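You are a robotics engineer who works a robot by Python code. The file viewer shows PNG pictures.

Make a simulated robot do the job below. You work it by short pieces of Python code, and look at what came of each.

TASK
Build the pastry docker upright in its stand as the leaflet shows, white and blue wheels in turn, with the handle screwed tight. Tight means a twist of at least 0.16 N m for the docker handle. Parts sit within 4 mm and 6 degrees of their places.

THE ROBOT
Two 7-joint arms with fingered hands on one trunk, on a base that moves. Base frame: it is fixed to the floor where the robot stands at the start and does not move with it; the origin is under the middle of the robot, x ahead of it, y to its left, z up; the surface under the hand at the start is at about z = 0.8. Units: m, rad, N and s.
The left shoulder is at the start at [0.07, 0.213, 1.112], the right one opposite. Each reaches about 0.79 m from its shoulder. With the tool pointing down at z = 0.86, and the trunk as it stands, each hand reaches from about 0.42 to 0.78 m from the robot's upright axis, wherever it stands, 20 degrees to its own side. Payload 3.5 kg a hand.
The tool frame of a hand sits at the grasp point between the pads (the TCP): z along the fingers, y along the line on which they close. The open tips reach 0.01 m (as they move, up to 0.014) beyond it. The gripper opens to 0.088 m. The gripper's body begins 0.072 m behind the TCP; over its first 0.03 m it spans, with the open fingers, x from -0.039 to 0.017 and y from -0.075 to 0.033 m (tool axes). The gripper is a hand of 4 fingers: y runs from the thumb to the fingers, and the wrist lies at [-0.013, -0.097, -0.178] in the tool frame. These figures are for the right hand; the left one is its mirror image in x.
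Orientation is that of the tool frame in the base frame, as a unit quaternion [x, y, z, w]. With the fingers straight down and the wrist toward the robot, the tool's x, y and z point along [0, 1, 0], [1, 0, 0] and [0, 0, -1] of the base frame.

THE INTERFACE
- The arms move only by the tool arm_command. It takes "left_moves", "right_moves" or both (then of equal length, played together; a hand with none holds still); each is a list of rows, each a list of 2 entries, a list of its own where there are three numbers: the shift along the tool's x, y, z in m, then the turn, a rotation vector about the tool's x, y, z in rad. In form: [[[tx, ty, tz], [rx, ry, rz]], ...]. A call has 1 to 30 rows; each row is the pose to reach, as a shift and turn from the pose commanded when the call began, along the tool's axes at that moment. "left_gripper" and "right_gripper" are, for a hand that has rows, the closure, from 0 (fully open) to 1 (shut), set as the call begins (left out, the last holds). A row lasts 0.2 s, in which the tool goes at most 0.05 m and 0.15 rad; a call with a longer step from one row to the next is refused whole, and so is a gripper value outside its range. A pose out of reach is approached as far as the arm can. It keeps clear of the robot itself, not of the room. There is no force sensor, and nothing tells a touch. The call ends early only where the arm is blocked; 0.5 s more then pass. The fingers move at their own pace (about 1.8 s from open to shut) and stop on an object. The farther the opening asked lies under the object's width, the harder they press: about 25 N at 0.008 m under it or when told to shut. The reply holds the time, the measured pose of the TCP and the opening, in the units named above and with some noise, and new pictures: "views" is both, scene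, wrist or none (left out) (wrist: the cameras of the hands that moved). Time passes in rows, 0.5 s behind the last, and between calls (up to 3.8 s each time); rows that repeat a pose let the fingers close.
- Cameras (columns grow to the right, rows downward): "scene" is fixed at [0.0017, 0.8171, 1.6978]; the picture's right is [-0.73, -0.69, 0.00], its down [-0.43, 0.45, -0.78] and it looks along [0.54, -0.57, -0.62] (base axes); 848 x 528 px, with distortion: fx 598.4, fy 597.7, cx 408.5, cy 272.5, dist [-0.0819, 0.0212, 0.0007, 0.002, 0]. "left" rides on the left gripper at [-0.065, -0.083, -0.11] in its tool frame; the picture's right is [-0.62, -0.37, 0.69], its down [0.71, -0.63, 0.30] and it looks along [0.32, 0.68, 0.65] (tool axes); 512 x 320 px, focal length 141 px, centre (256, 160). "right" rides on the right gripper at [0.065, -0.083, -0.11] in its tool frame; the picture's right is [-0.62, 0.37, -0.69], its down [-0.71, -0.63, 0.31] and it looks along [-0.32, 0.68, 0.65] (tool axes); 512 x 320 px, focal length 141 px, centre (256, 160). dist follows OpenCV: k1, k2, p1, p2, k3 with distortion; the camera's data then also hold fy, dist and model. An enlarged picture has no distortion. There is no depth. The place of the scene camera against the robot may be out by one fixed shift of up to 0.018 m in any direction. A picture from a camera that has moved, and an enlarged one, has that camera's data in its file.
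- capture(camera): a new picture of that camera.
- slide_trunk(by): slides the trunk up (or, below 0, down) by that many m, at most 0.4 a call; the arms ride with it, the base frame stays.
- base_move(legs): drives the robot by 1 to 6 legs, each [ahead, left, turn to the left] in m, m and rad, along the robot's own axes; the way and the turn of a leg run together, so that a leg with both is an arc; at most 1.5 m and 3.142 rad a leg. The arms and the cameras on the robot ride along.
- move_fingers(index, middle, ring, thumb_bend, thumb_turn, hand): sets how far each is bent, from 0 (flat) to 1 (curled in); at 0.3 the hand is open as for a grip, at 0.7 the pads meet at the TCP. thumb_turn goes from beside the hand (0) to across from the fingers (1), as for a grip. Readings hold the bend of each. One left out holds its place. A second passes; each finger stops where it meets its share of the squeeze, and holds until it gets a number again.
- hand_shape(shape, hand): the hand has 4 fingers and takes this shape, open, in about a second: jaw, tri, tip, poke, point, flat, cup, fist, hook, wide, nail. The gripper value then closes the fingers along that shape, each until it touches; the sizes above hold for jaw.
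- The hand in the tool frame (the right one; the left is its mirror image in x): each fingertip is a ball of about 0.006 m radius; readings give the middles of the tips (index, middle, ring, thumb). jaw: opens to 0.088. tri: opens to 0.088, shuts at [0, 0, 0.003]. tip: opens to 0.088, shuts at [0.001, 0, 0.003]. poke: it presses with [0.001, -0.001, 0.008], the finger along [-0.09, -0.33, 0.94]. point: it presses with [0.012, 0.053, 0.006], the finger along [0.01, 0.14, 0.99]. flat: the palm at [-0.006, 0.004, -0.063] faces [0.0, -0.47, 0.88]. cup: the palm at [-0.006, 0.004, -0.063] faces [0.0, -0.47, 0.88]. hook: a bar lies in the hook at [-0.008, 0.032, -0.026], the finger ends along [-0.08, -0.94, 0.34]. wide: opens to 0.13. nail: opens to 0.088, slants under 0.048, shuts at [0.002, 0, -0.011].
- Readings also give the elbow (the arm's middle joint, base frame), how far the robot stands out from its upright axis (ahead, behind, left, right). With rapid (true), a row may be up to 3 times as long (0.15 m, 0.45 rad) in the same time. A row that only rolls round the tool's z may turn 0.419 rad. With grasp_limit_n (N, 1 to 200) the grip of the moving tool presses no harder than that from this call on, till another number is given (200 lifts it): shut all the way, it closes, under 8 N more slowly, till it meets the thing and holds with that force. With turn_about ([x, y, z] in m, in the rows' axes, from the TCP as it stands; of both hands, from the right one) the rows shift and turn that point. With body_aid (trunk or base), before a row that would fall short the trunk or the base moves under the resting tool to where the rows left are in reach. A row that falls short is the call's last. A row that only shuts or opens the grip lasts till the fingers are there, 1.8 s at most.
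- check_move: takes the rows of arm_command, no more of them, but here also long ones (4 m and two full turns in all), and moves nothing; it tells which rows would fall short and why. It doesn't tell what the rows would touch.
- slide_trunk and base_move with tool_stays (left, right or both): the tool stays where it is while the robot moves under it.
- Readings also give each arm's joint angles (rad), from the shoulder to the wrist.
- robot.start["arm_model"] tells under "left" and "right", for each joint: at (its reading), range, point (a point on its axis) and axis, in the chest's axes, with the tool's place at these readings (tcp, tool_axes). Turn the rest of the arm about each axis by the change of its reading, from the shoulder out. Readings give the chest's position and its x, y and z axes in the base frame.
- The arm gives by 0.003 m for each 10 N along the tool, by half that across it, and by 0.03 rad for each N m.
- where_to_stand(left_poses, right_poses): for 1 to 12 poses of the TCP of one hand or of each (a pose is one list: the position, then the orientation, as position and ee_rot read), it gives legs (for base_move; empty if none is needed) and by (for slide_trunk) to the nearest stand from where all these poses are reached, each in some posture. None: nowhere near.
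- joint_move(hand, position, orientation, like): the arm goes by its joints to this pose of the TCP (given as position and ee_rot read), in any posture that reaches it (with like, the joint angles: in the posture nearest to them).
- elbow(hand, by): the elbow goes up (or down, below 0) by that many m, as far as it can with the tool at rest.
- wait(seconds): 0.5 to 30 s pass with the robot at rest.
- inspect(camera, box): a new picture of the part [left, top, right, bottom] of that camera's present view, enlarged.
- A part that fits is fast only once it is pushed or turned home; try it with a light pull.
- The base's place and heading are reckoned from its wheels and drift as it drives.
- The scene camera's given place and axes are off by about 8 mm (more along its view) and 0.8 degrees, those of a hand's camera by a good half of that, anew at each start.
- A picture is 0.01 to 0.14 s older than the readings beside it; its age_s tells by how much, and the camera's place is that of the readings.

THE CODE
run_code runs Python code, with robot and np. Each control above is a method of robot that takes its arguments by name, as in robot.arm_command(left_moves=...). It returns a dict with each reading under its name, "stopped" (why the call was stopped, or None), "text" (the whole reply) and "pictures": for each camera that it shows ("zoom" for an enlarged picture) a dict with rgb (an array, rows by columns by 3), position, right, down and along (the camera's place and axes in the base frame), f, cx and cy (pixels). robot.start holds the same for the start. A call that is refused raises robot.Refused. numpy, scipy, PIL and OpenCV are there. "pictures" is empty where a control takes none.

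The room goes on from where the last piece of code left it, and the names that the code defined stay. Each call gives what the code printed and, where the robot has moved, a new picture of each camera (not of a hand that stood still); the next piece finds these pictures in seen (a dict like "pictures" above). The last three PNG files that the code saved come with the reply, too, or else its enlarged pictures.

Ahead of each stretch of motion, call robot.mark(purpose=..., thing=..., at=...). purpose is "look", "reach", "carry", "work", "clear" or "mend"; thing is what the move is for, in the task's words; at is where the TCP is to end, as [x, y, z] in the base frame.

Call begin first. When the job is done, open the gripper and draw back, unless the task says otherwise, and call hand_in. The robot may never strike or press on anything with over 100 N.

Request:
begin()

```text
The code runs in /workdir/runs/start0.
time_s: 0.0
left_position: [0.5507, 0.1115, 1.1213]
left_ee_rot: [0.708, 0.707, -0.001, 0.0]
left_gripper_width: 0.0878
left_shape: jaw
left_bend: [0.3, 0.3, 0.3, 0.3, 0.97]
left_fingertips: [[-0.0052, 0.0489, 0.0017], [0.009, 0.0496, 0.0033], [0.0228, 0.0499, 0.0003], [-0.0003, -0.0497, 0.0014]]
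left_joint angles: [2.789, 0.101, 0.506, 1.663, 0.543, -0.489, -0.065]
left_elbow: [0.1943, 0.2303, 1.3802]
right_position: [0.4394, -0.3387, 1.0173]
right_ee_rot: [0.707, 0.708, -0.001, 0.001]
right_gripper_width: 0.0877
right_shape: jaw
right_bend: [0.3, 0.3, 0.3, 0.3, 0.97]
right_fingertips: [[0.0048, 0.0491, 0.0024], [-0.0092, 0.0502, 0.0036], [-0.0233, 0.0493, -0.0001], [-0.0005, -0.05, 0.0014]]
right_joint angles: [2.944, 0.068, -0.569, 2.215, -0.379, -0.136, -0.391]
right_elbow: [0.1512, -0.2476, 1.3947]
trunk travel left (down, up): [-0.675, 0.165]
robot x, y, heading: [-0.0003, -0.0015, -0.002]
stands out: [0.615, 0.265, 0.291, 0.397]
chest position: [0.003, -0.0009, 1.1119]
chest axes: [[1.0, 0.0, -0.0025], [0.0, 1.0, 0.0006], [0.0025, -0.0006, 1.0]]
at 0 s; pictures: scene, right, left
```

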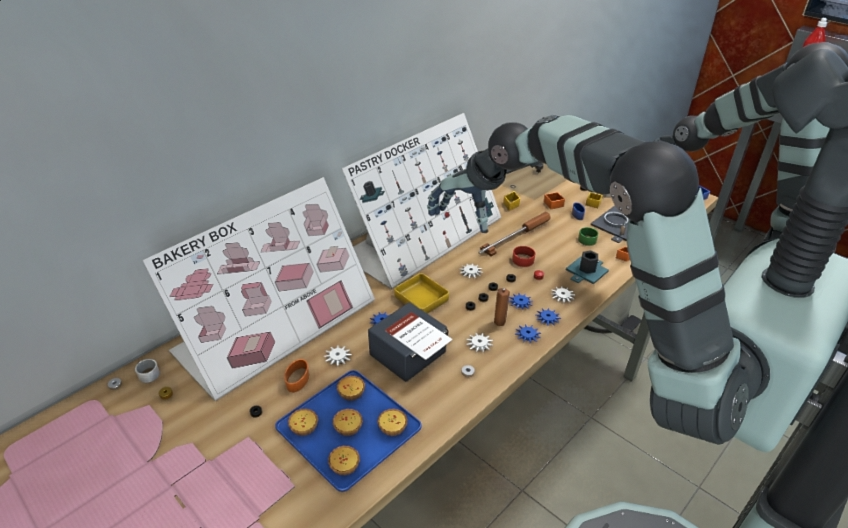

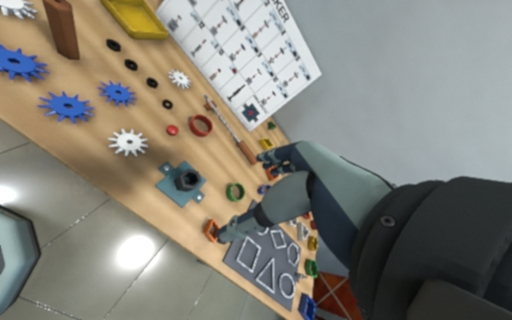

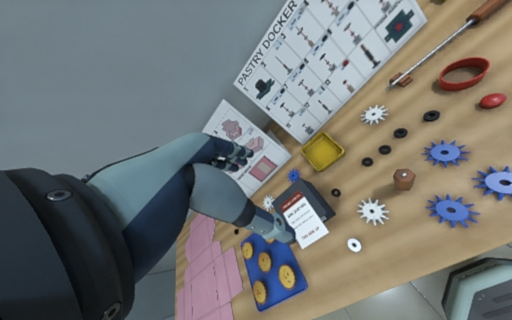

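```python
import json
print(robot.start.keys())
print(robot.start['arm_model'])
from PIL import Image
def sv(p,name):
    Image.fromarray(np.asarray(p['rgb']).astype(np.uint8)).save(name)
r=robot.inspect(camera='left',box=[230,0,430,150]); print(r['text']); sv(r['pictures']['zoom'],'a.png')
r=robot.inspect(camera='right',box=[150,0,330,140]); sv(r['pictures']['zoom'],'b.png')
r=robot.inspect(camera='scene',box=[335,105,515,290]); sv(r['pictures']['zoom'],'c.png')
print(r['pictures']['zoom']['rgb'].shape, {k:v for k,v in r['pictures']['zoom'].items() if k!='rgb'})
```

```text
dict_keys(['stopped', 'text', 'time_s', 'left_position', 'left_ee_rot', 'left_gripper_width', 'left_shape', 'left_bend', 'left_fingertips', 'left_joint angles', 'left_elbow', 'right_position', 'right_ee_rot', 'right_gripper_width', 'right_shape', 'right_bend', 'right_fingertips', 'right_joint angles', 'right_elbow', 'trunk travel left (down, up)', 'robot x, y, heading', 'stands out', 'chest position', 'chest axes', 'pictures', 'arm_model'])
{'left': {'at': [2.78956, 0.10158, 0.50632, 1.66382, 0.5428, -0.48904, -0.06388], 'range': [[-1.15192, 2.96706], [-0.40143, 2.56563], [-2.56563, 2.56563], [0.03491, 2.51327], [-1.46608, 1.46608], [-2.00713, 2.00713], [-3.00197, 3.00197]], 'point': [[0.0672, 0.1461, 0.0002], [0.0672, 0.2136, 0.0002], [0.0973, 0.2226, 0.0829], [0.192, 0.2297, 0.2687], [0.382, 0.1228, 0.2199], [0.4476, 0.1249, 0.1896], [0.4809, 0.1249, 0.1458]], 'axis': [[0.0, -1.0, 0.0006], [-0.9395, 0.0002, 0.3425], [-0.3407, -0.102, -0.9346], [0.4253, 0.8698, -0.25], [0.4171, 0.0568, 0.9071], [0.0507, -0.9979, 0.0391], [-0.6051, 0.0005, 0.7962]], 'slides': [False, False, False, False, False, False, False], 'tcp': [0.5452, 0.1122, 0.0121], 'tool_axes': [[0.0001, 1.0, -0.0005], [1.0, -0.0001, 0.0041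], [0.0041, -0.0005, -1.0]]}, 'right': {'at': [2.94385, 0.06754, -0.56968, 2.21517, -0.37804, -0.13701, -0.3906], 'range': [[-1.15192, 2.96706], [-0.40143, 2.56563], [-2.56563, 2.56563], [0.03491, 2.51327], [-1.46608, 1.46608], [-2.00713, 2.00713], [-3.00197, 3.00197]], 'point': [[0.0672, -0.1447, 0.0004], [0.0672, -0.2122, 0.0005], [0.0843, -0.2181, 0.0871], [0.148, -0.2475, 0.2835], [0.286, -0.3449, 0.1372], [0.3366, -0.3487, 0.0857], [0.3699, -0.3487, 0.0419]], 'axis': [[0.0, -1.0, 0.0006], [0.981, -0.0001, -0.194], [0.1935, -0.067, 0.9788], [0.5401, 0.8402, -0.0493], [-0.6468, 0.3768, -0.6631], [-0.3032, -0.9248, -0.2299], [0.605, -0.0004, -0.7962]], 'slides': [False, False, False, False, False, False, False], 'tcp': [0.4342, -0.3361, -0.0918], 'tool_axes': [[0.0, 1.0, -0.0005], [1.0, 0.0001, 0.004], [0.004, -0.0005, -1.0]]}}
2.13 times; it has an f, cx and cy of its own
(527, 848, 3) {'position': array([0.0017, 0.8171, 1.6978]), 'right': array([-0.7256, -0.6881,  0.    ]), 'down': array([-0.4265,  0.4497, -0.7847]), 'along': array([ 0.54  , -0.5694, -0.6198]), 'f': 1688.2, 'cx': 377.2, 'cy': 477.3, 'age_s': 0.132}
at 0 s; pictures: a.png, b.png, c.png
```

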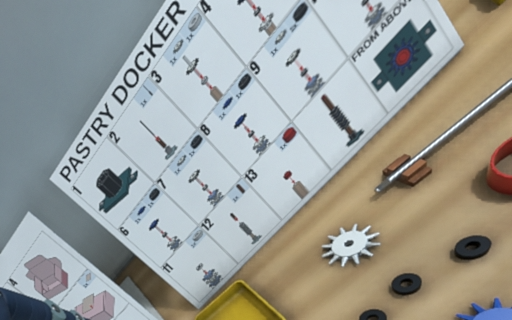

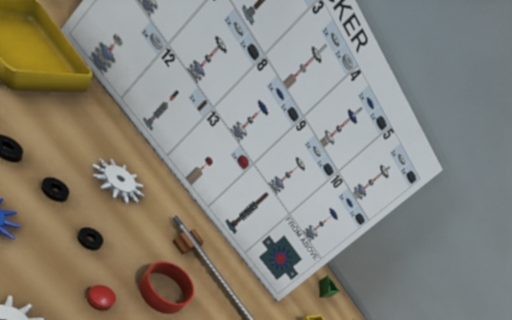

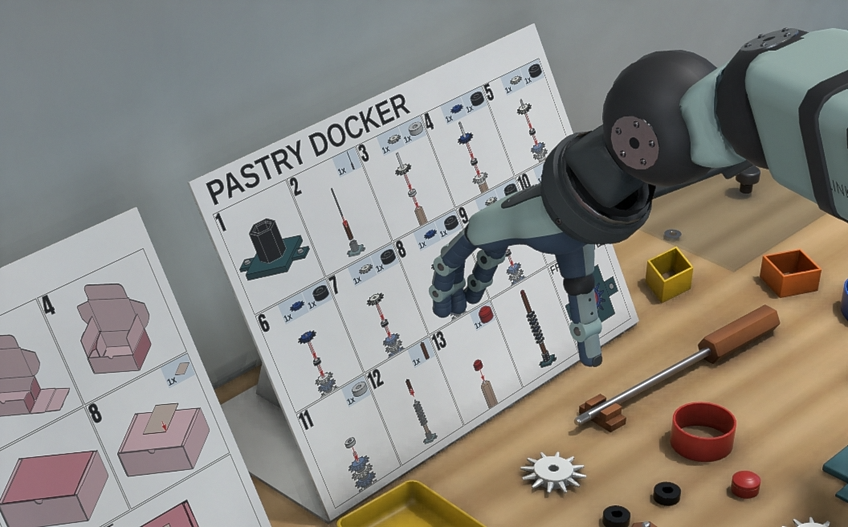

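```python
def zoom(cam,box,name=None,scale=1):
    r=robot.inspect(camera=cam,box=box)
    p=r['pictures']['zoom']
    if name:
        im=Image.fromarray(np.asarray(p['rgb']).astype(np.uint8))
        if scale!=1: im=im.resize((int(im.width*scale),int(im.height*scale)),Image.LANCZOS)
        im.save(name)
    return p
p=zoom('scene',[345,140,445,202],'a.png',1.5)
p=zoom('scene',[385,115,485,177],'b.png',1.5)
p=zoom('scene',[355,195,455,257],'c.png',1.5)
```

```text
at 0 s; pictures: a.png, b.png, c.png
```

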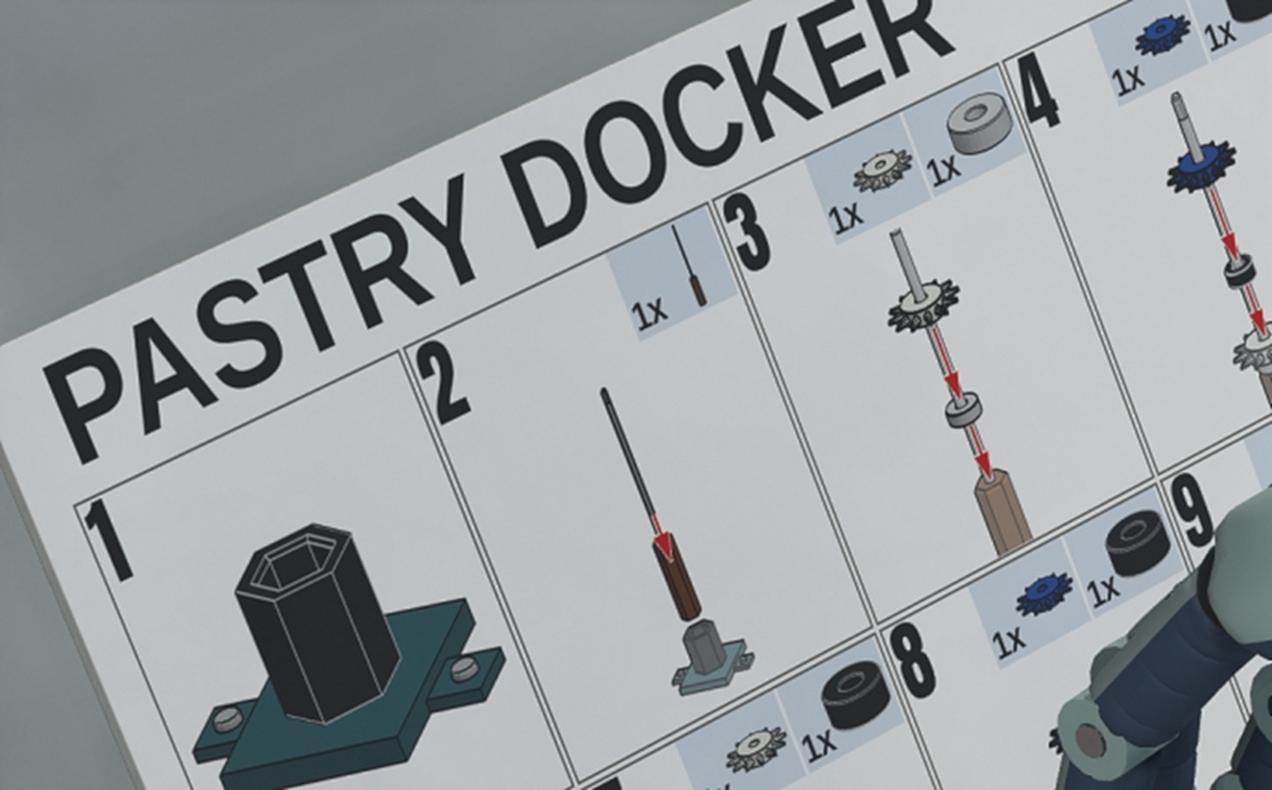

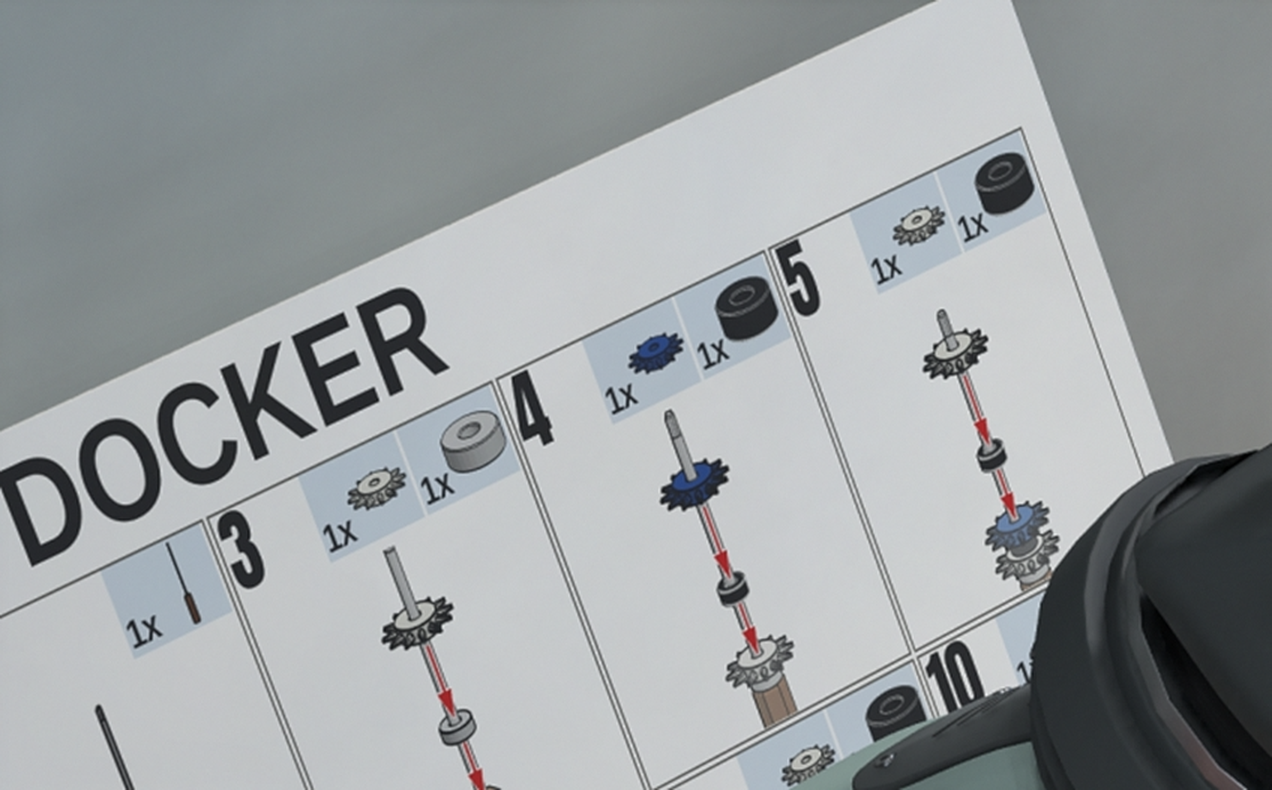

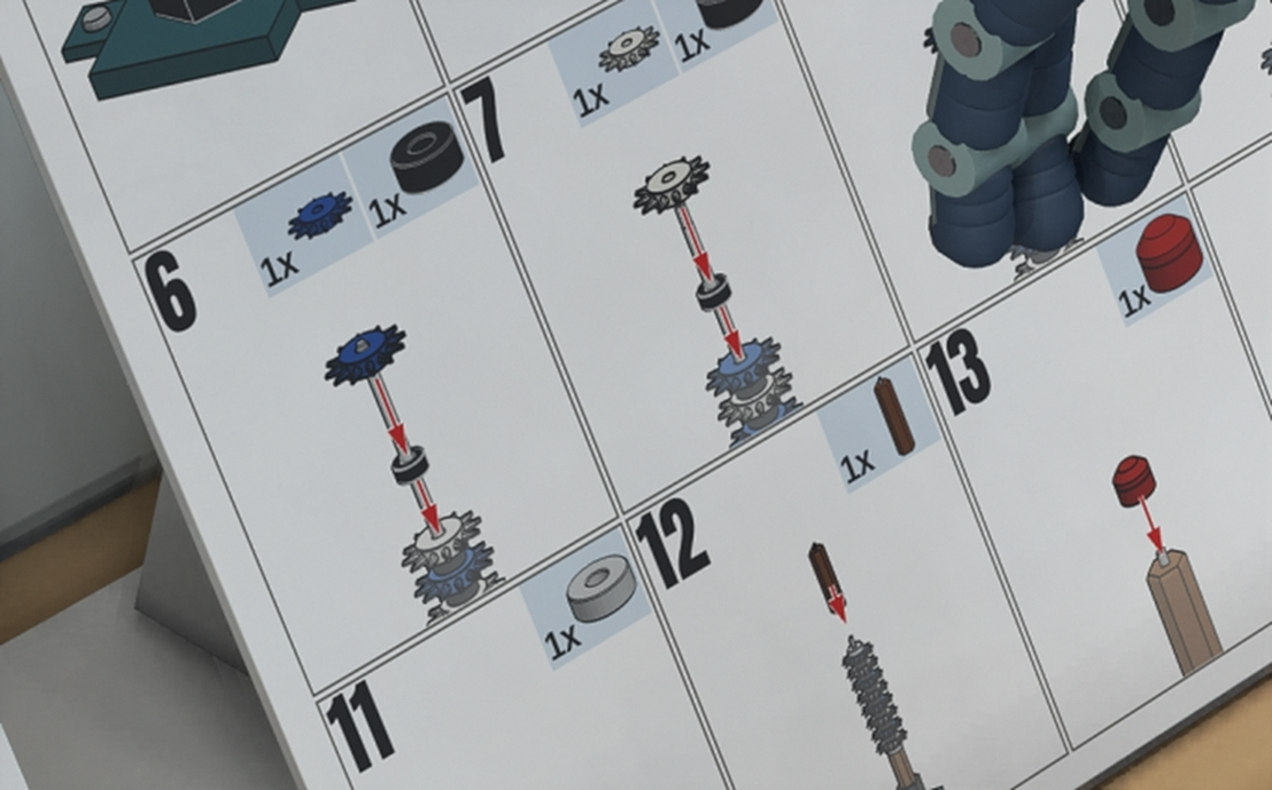

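```python
p=zoom('scene',[380,225,480,287],'a.png',1.5)
p=zoom('right',[215,35,315,135],'b.png',2.5)
p=zoom('left',[330,0,430,62],'c.png',2.5)
```

```text
at 0 s; pictures: a.png, b.png, c.png
```

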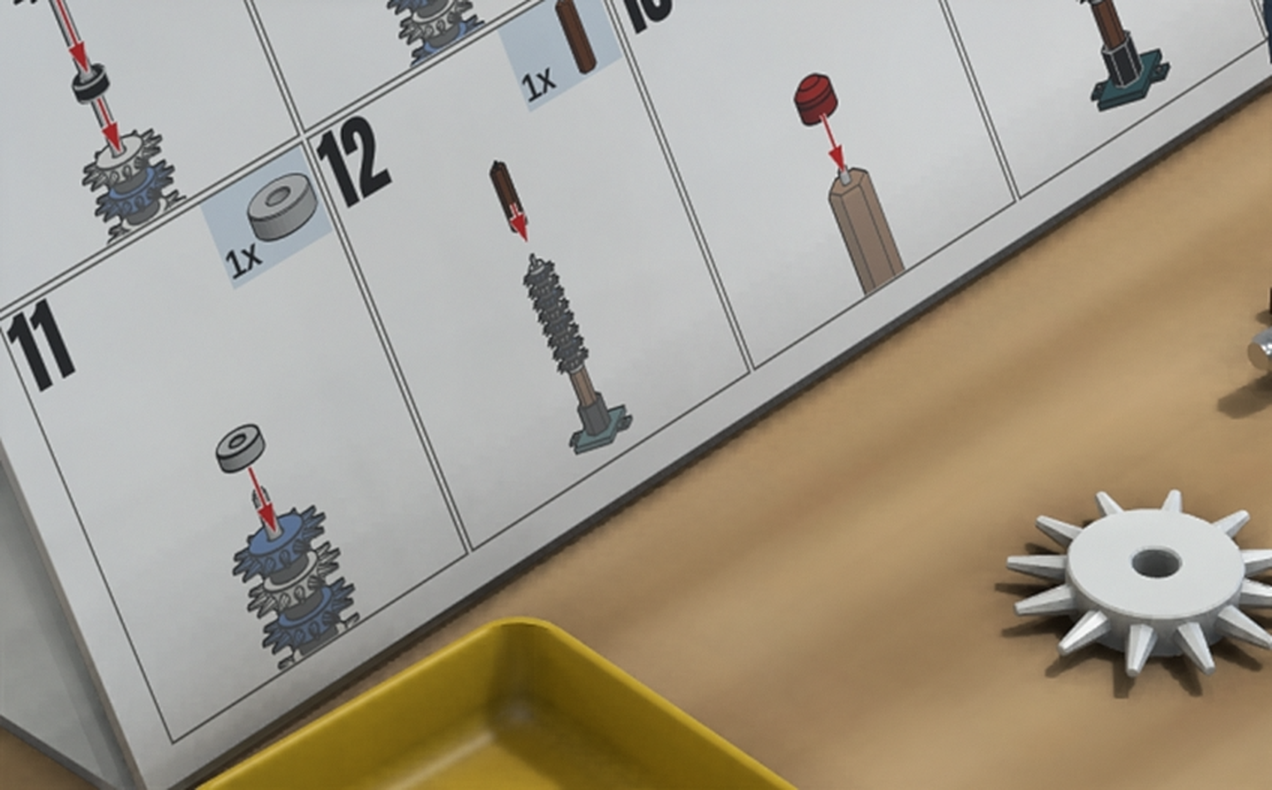

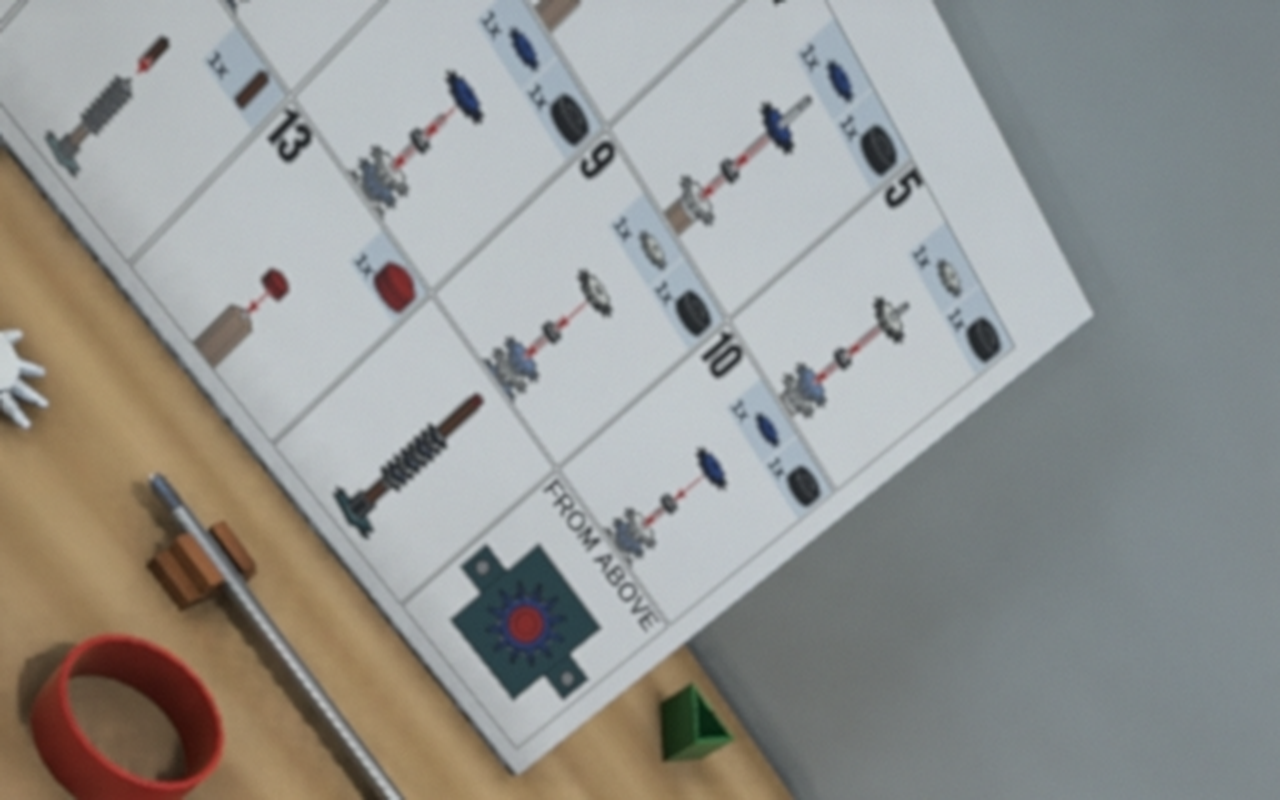

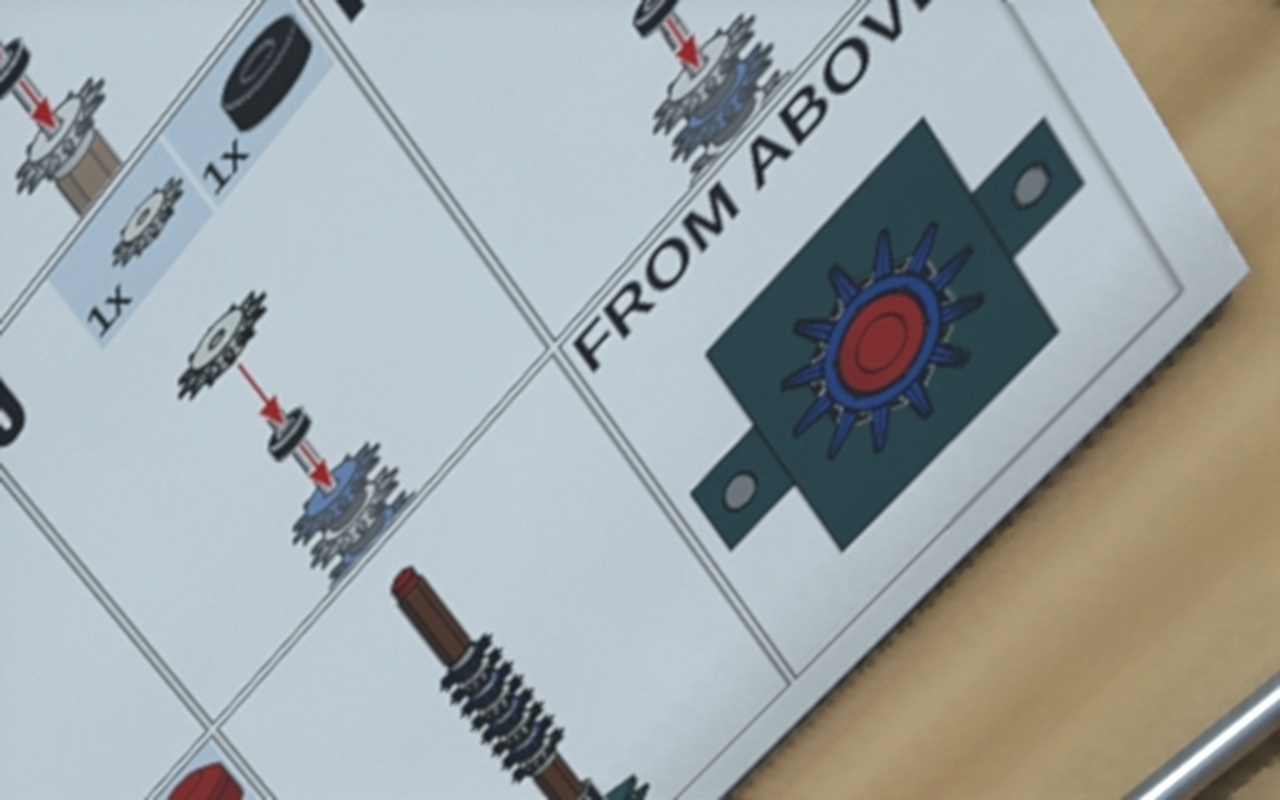

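```python
p=zoom('scene',[440,190,660,330],'a.png',1.5)
p=zoom('scene',[420,260,620,390],'b.png',1.5)
p=zoom('scene',[90,290,410,490],'c.png',1.5)
```

```text
at 0 s; pictures: a.png, b.png, c.png
```

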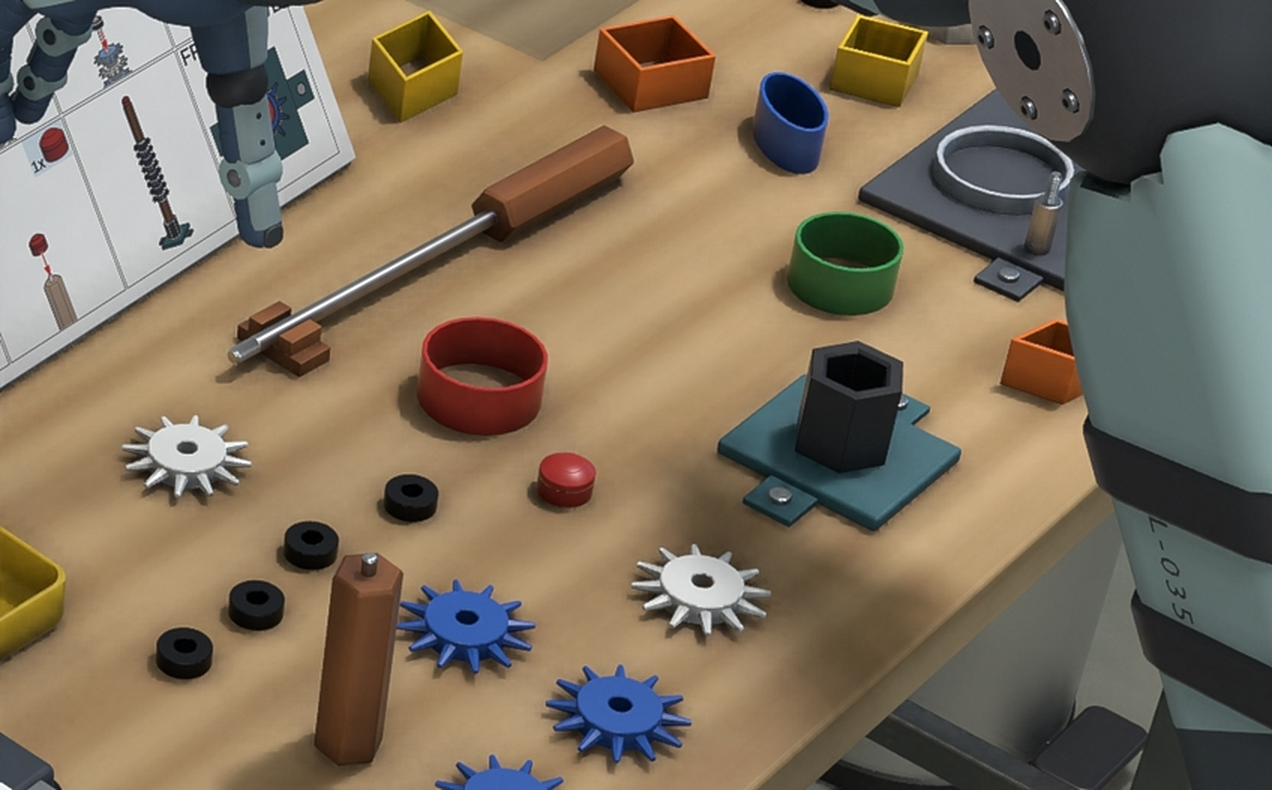

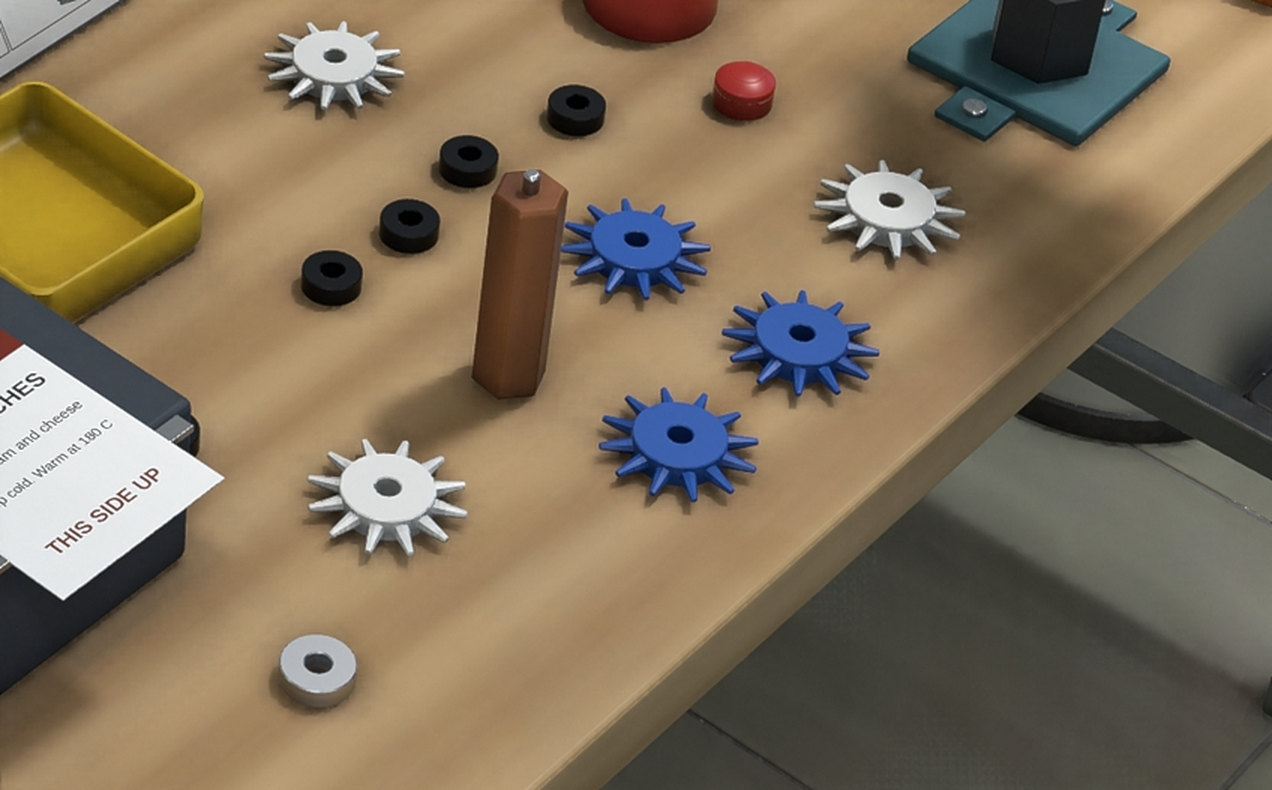

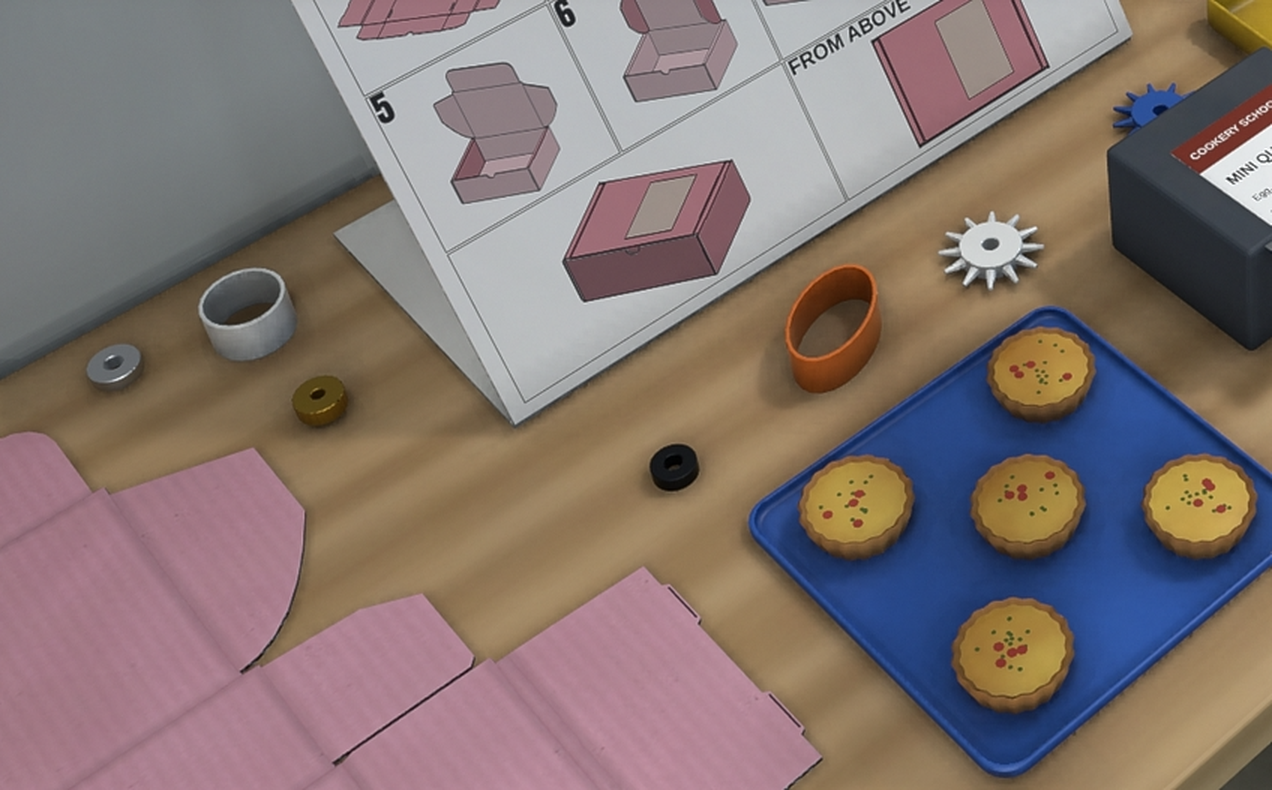

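```python
p=zoom('left',[220,130,400,300],'a.png',2.5)
p=zoom('right',[190,100,350,320],'b.png',2.5)
p=zoom('scene',[470,150,730,300],'c.png',1.5)
```

```text
at 0 s; pictures: a.png, b.png, c.png
```

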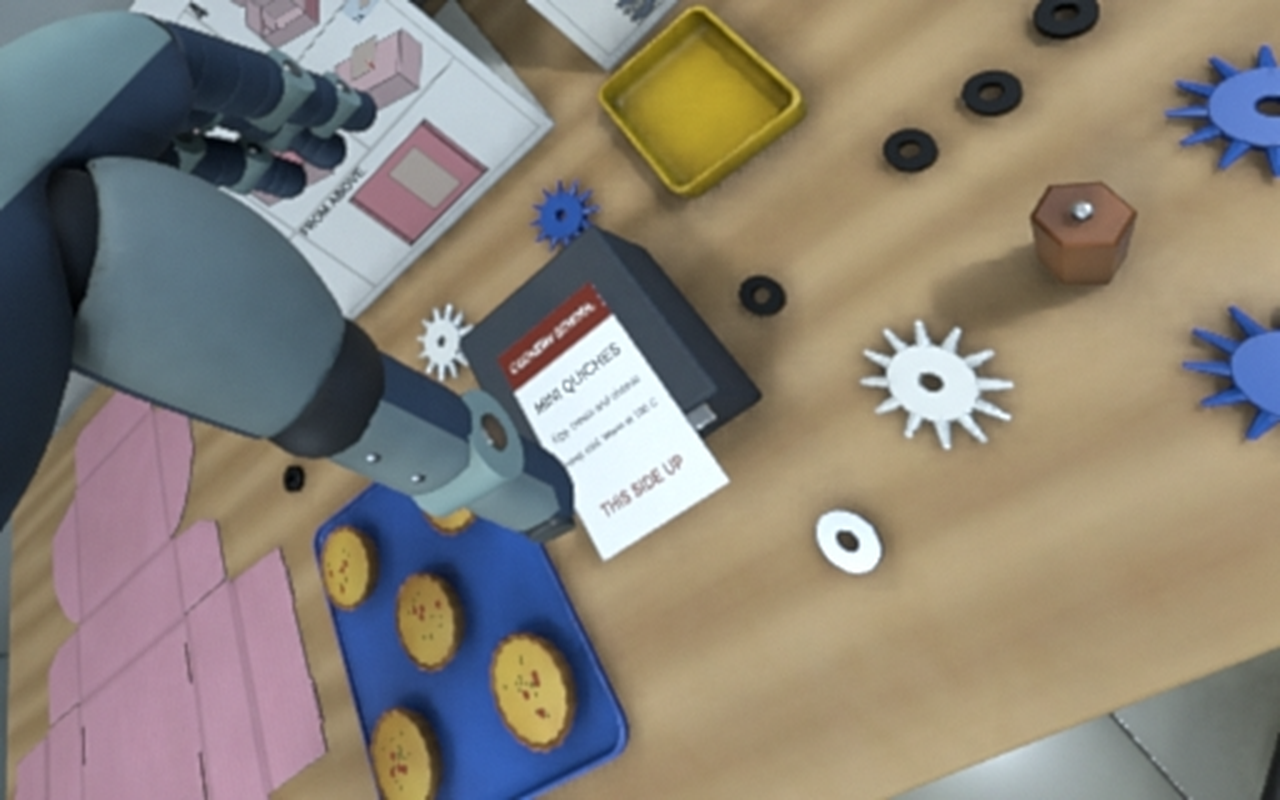

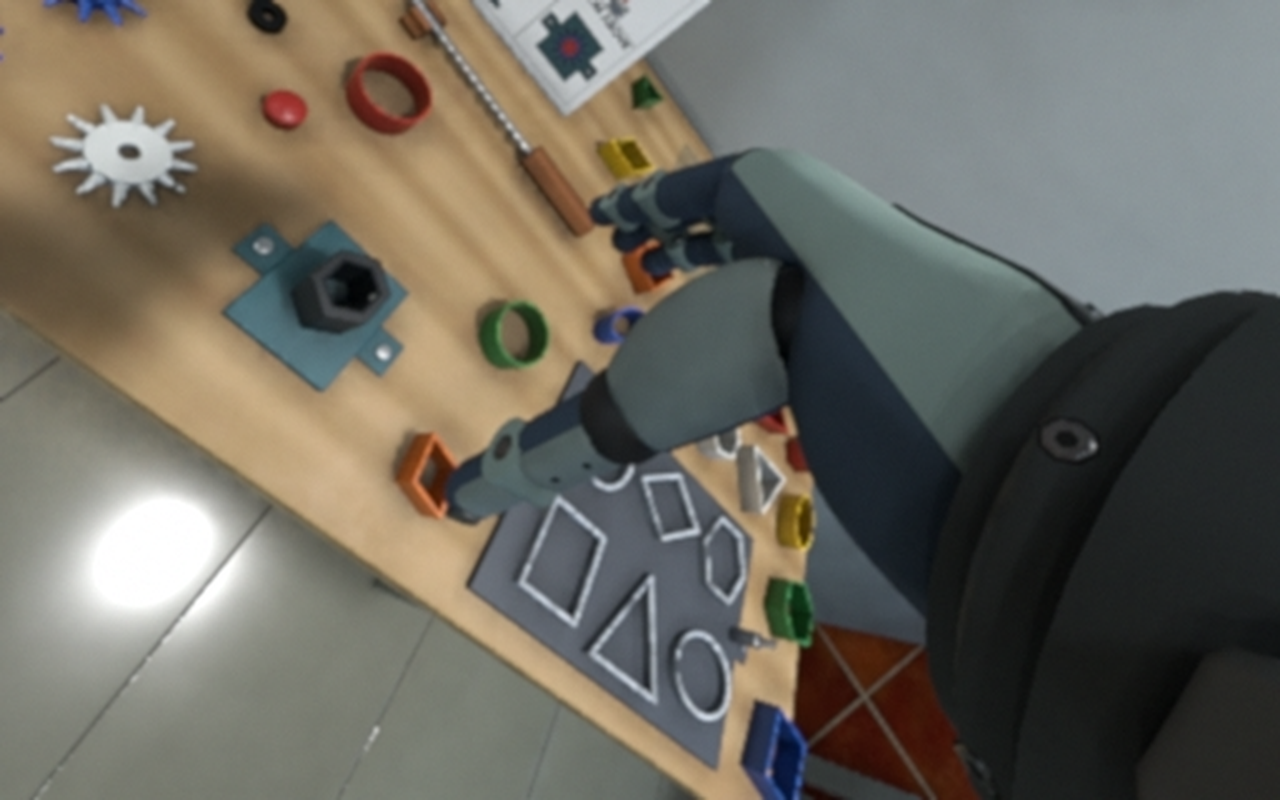

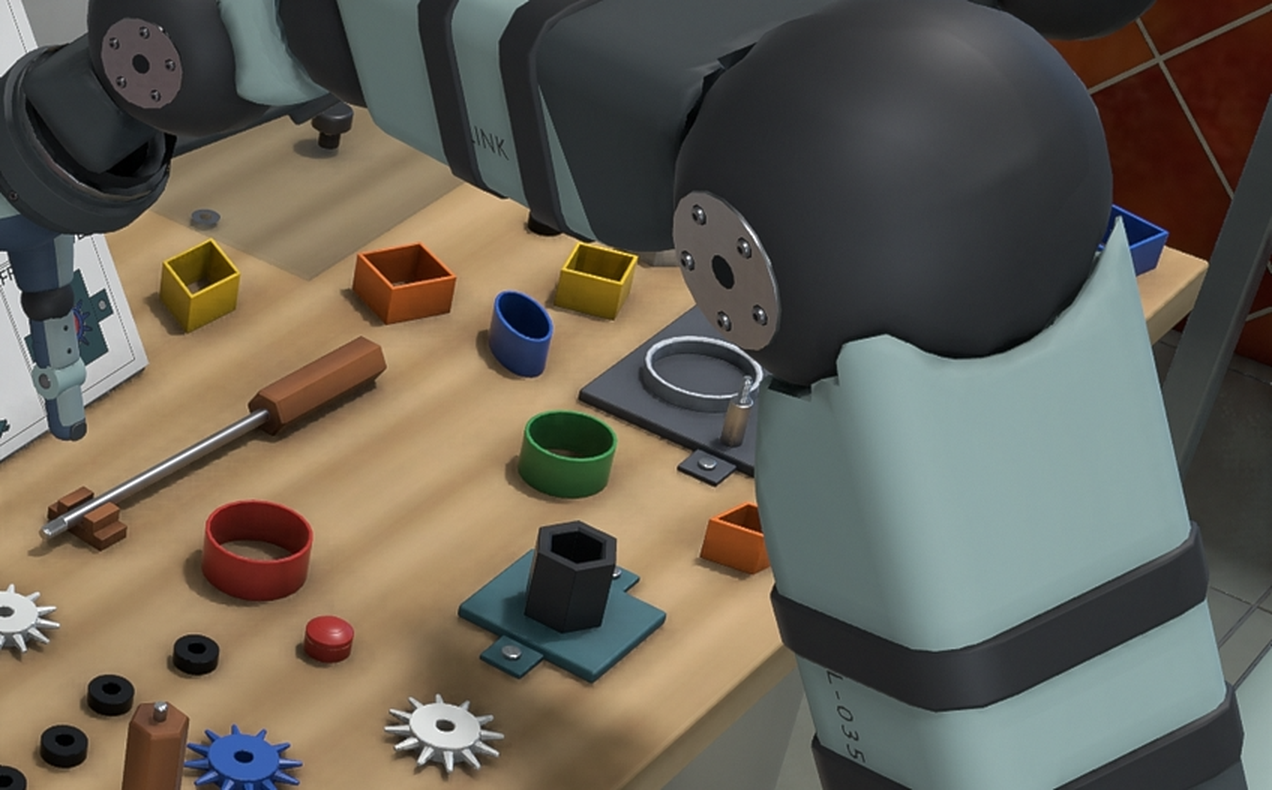

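```python
import cv2, pickle
from scipy.spatial.transform import Rotation as Rot
np.set_printoptions(precision=4,suppress=True,linewidth=160)
def Rc(p): 
    M=np.array([p['right'],p['down'],p['along']],float).T
    U,_,Vt=np.linalg.svd(M); return U@Vt
def proj(p,X):
    X=np.asarray(X,float); c=(X-p['position'])@Rc(p)
    x=c[...,0]/c[...,2]; y=c[...,1]/c[...,2]
    if 'dist' in p and p['dist'] is not None:
        k1,k2,p1,p2,k3=p['dist']; r2=x*x+y*y; k=1+k1*r2+k2*r2*r2+k3*r2**3
        x,y=x*k+2*p1*x*y+p2*(r2+2*x*x), y*k+p1*(r2+2*y*y)+2*p2*x*y
    u=p['f']*x+p['cx']; v=p.get('fy',p['f'])*y+p['cy']
    u=np.where(c[...,2]>0,u,-1e5)
    return np.stack([u,v],-1)
def ray(p,uv):
    d=np.array([(uv[0]-p['cx'])/p['f'],(uv[1]-p['cy'])/p.get('fy',p['f']),1.])
    if 'dist' in p and p['dist'] is not None:
        K=np.array([[p['f'],0,p['cx']],[0,p.get('fy',p['f']),p['cy']],[0,0,1]])
        d[:2]=cv2.undistortPoints(np.array([[uv]],float),K,np.array(p['dist'],float))[0,0]
    d=Rc(p)@d; return d/np.linalg.norm(d)
def onz(p,uv,z):
    d=ray(p,uv); o=np.asarray(p['position']); return o+d*(z-o[2])/d[2]
print({k:v for k,v in robot.start['pictures']['scene'].items() if k!='rgb'})
print({k:v for k,v in robot.start['pictures']['left'].items() if k!='rgb'})
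def ortho(ps,xr,yr,z,res):
    xs=np.arange(xr[1],xr[0],-res); ys=np.arange(yr[1],yr[0],-res)
    X,Y=np.meshgrid(xs,ys,indexing='ij'); P=np.stack([X,Y,np.full_like(X,z)],-1)
    out=np.zeros(X.shape+(3,),np.uint8)
    for p in ps:
        uv=proj(p,P).astype(np.float32); h,w=p['rgb'].shape[:2]
        m=(uv[...,0]>1)&(uv[...,0]<w-2)&(uv[...,1]>1)&(uv[...,1]<h-2)
        im=cv2.remap(np.asarray(p['rgb']).astype(np.uint8),uv[...,0],uv[...,1],cv2.INTER_LINEAR)
        out[m]=im[m]
    return out
def grid(out,xr,yr,res,step=0.1):
    out=out.copy()
    for x in np.arange(np.ceil(xr[0]/step)*step,xr[1],step):
        r=int((xr[1]-x)/res); cv2.line(out,(0,r),(out.shape[1],r),(0,255,0),1); cv2.putText(out,'%.2f'%x,(2,r-2),0,0.5,(255,255,0),1)
    for y in np.arange(np.ceil(yr[0]/step)*step,yr[1],step):
        c=int((yr[1]-y)/res); cv2.line(out,(c,0),(c,out.shape[0]),(0,255,0),1); cv2.putText(out,'%.2f'%y,(c+2,14),0,0.5,(255,255,0),1)
    return out
S0=[robot.start['pictures']['scene']]
for x in range(0,700,140):
    for y in range(150,440,90):
        S0.append(zoom('scene',[x,y,min(848,x+170),min(528,y+106)]))
L0=[robot.start['pictures']['left']]
for x in range(160,420,80):
    for y in range(0,260,60):
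        L0.append(zoom('left',[x,y,min(512,x+112),y+70]))
R0=[robot.start['pictures']['right']]
for x in range(0,260,80):
    for y in range(0,260,60):
        R0.append(zoom('right',[x,y,min(512,x+112),y+70]))
xr=(0.25,1.1); yr=(-0.8,0.95); res=0.001
for nm,ps in (('a',S0),('b',L0),('c',R0)):
    Image.fromarray(grid(ortho(ps,xr,yr,0.8,res),xr,yr,res)).save(nm+'.png')
```

```text
{'position': array([0.0017, 0.8171, 1.6978]), 'right': array([-0.7256, -0.6881,  0.    ]), 'down': array([-0.4265,  0.4497, -0.7847]), 'along': array([ 0.54  , -0.5694, -0.6198]), 'f': 598.4, 'cx': 408.5, 'cy': 272.5, 'fy': 597.7, 'dist': array([-0.0819,  0.0212,  0.0007,  0.002 ,  0.    ]), 'model': 'radial', 'age_s': 0.132}
{'position': array([0.4678, 0.0454, 1.2313]), 'right': array([-0.3698, -0.6186, -0.6932]), 'down': array([-0.6291,  0.7158, -0.3032]), 'along': array([ 0.6837,  0.3241, -0.6538]), 'f': 140.8, 'cx': 256.0, 'cy': 160.0, 'age_s': 0.107}
at 0 s; pictures: a.png, b.png, c.png
```

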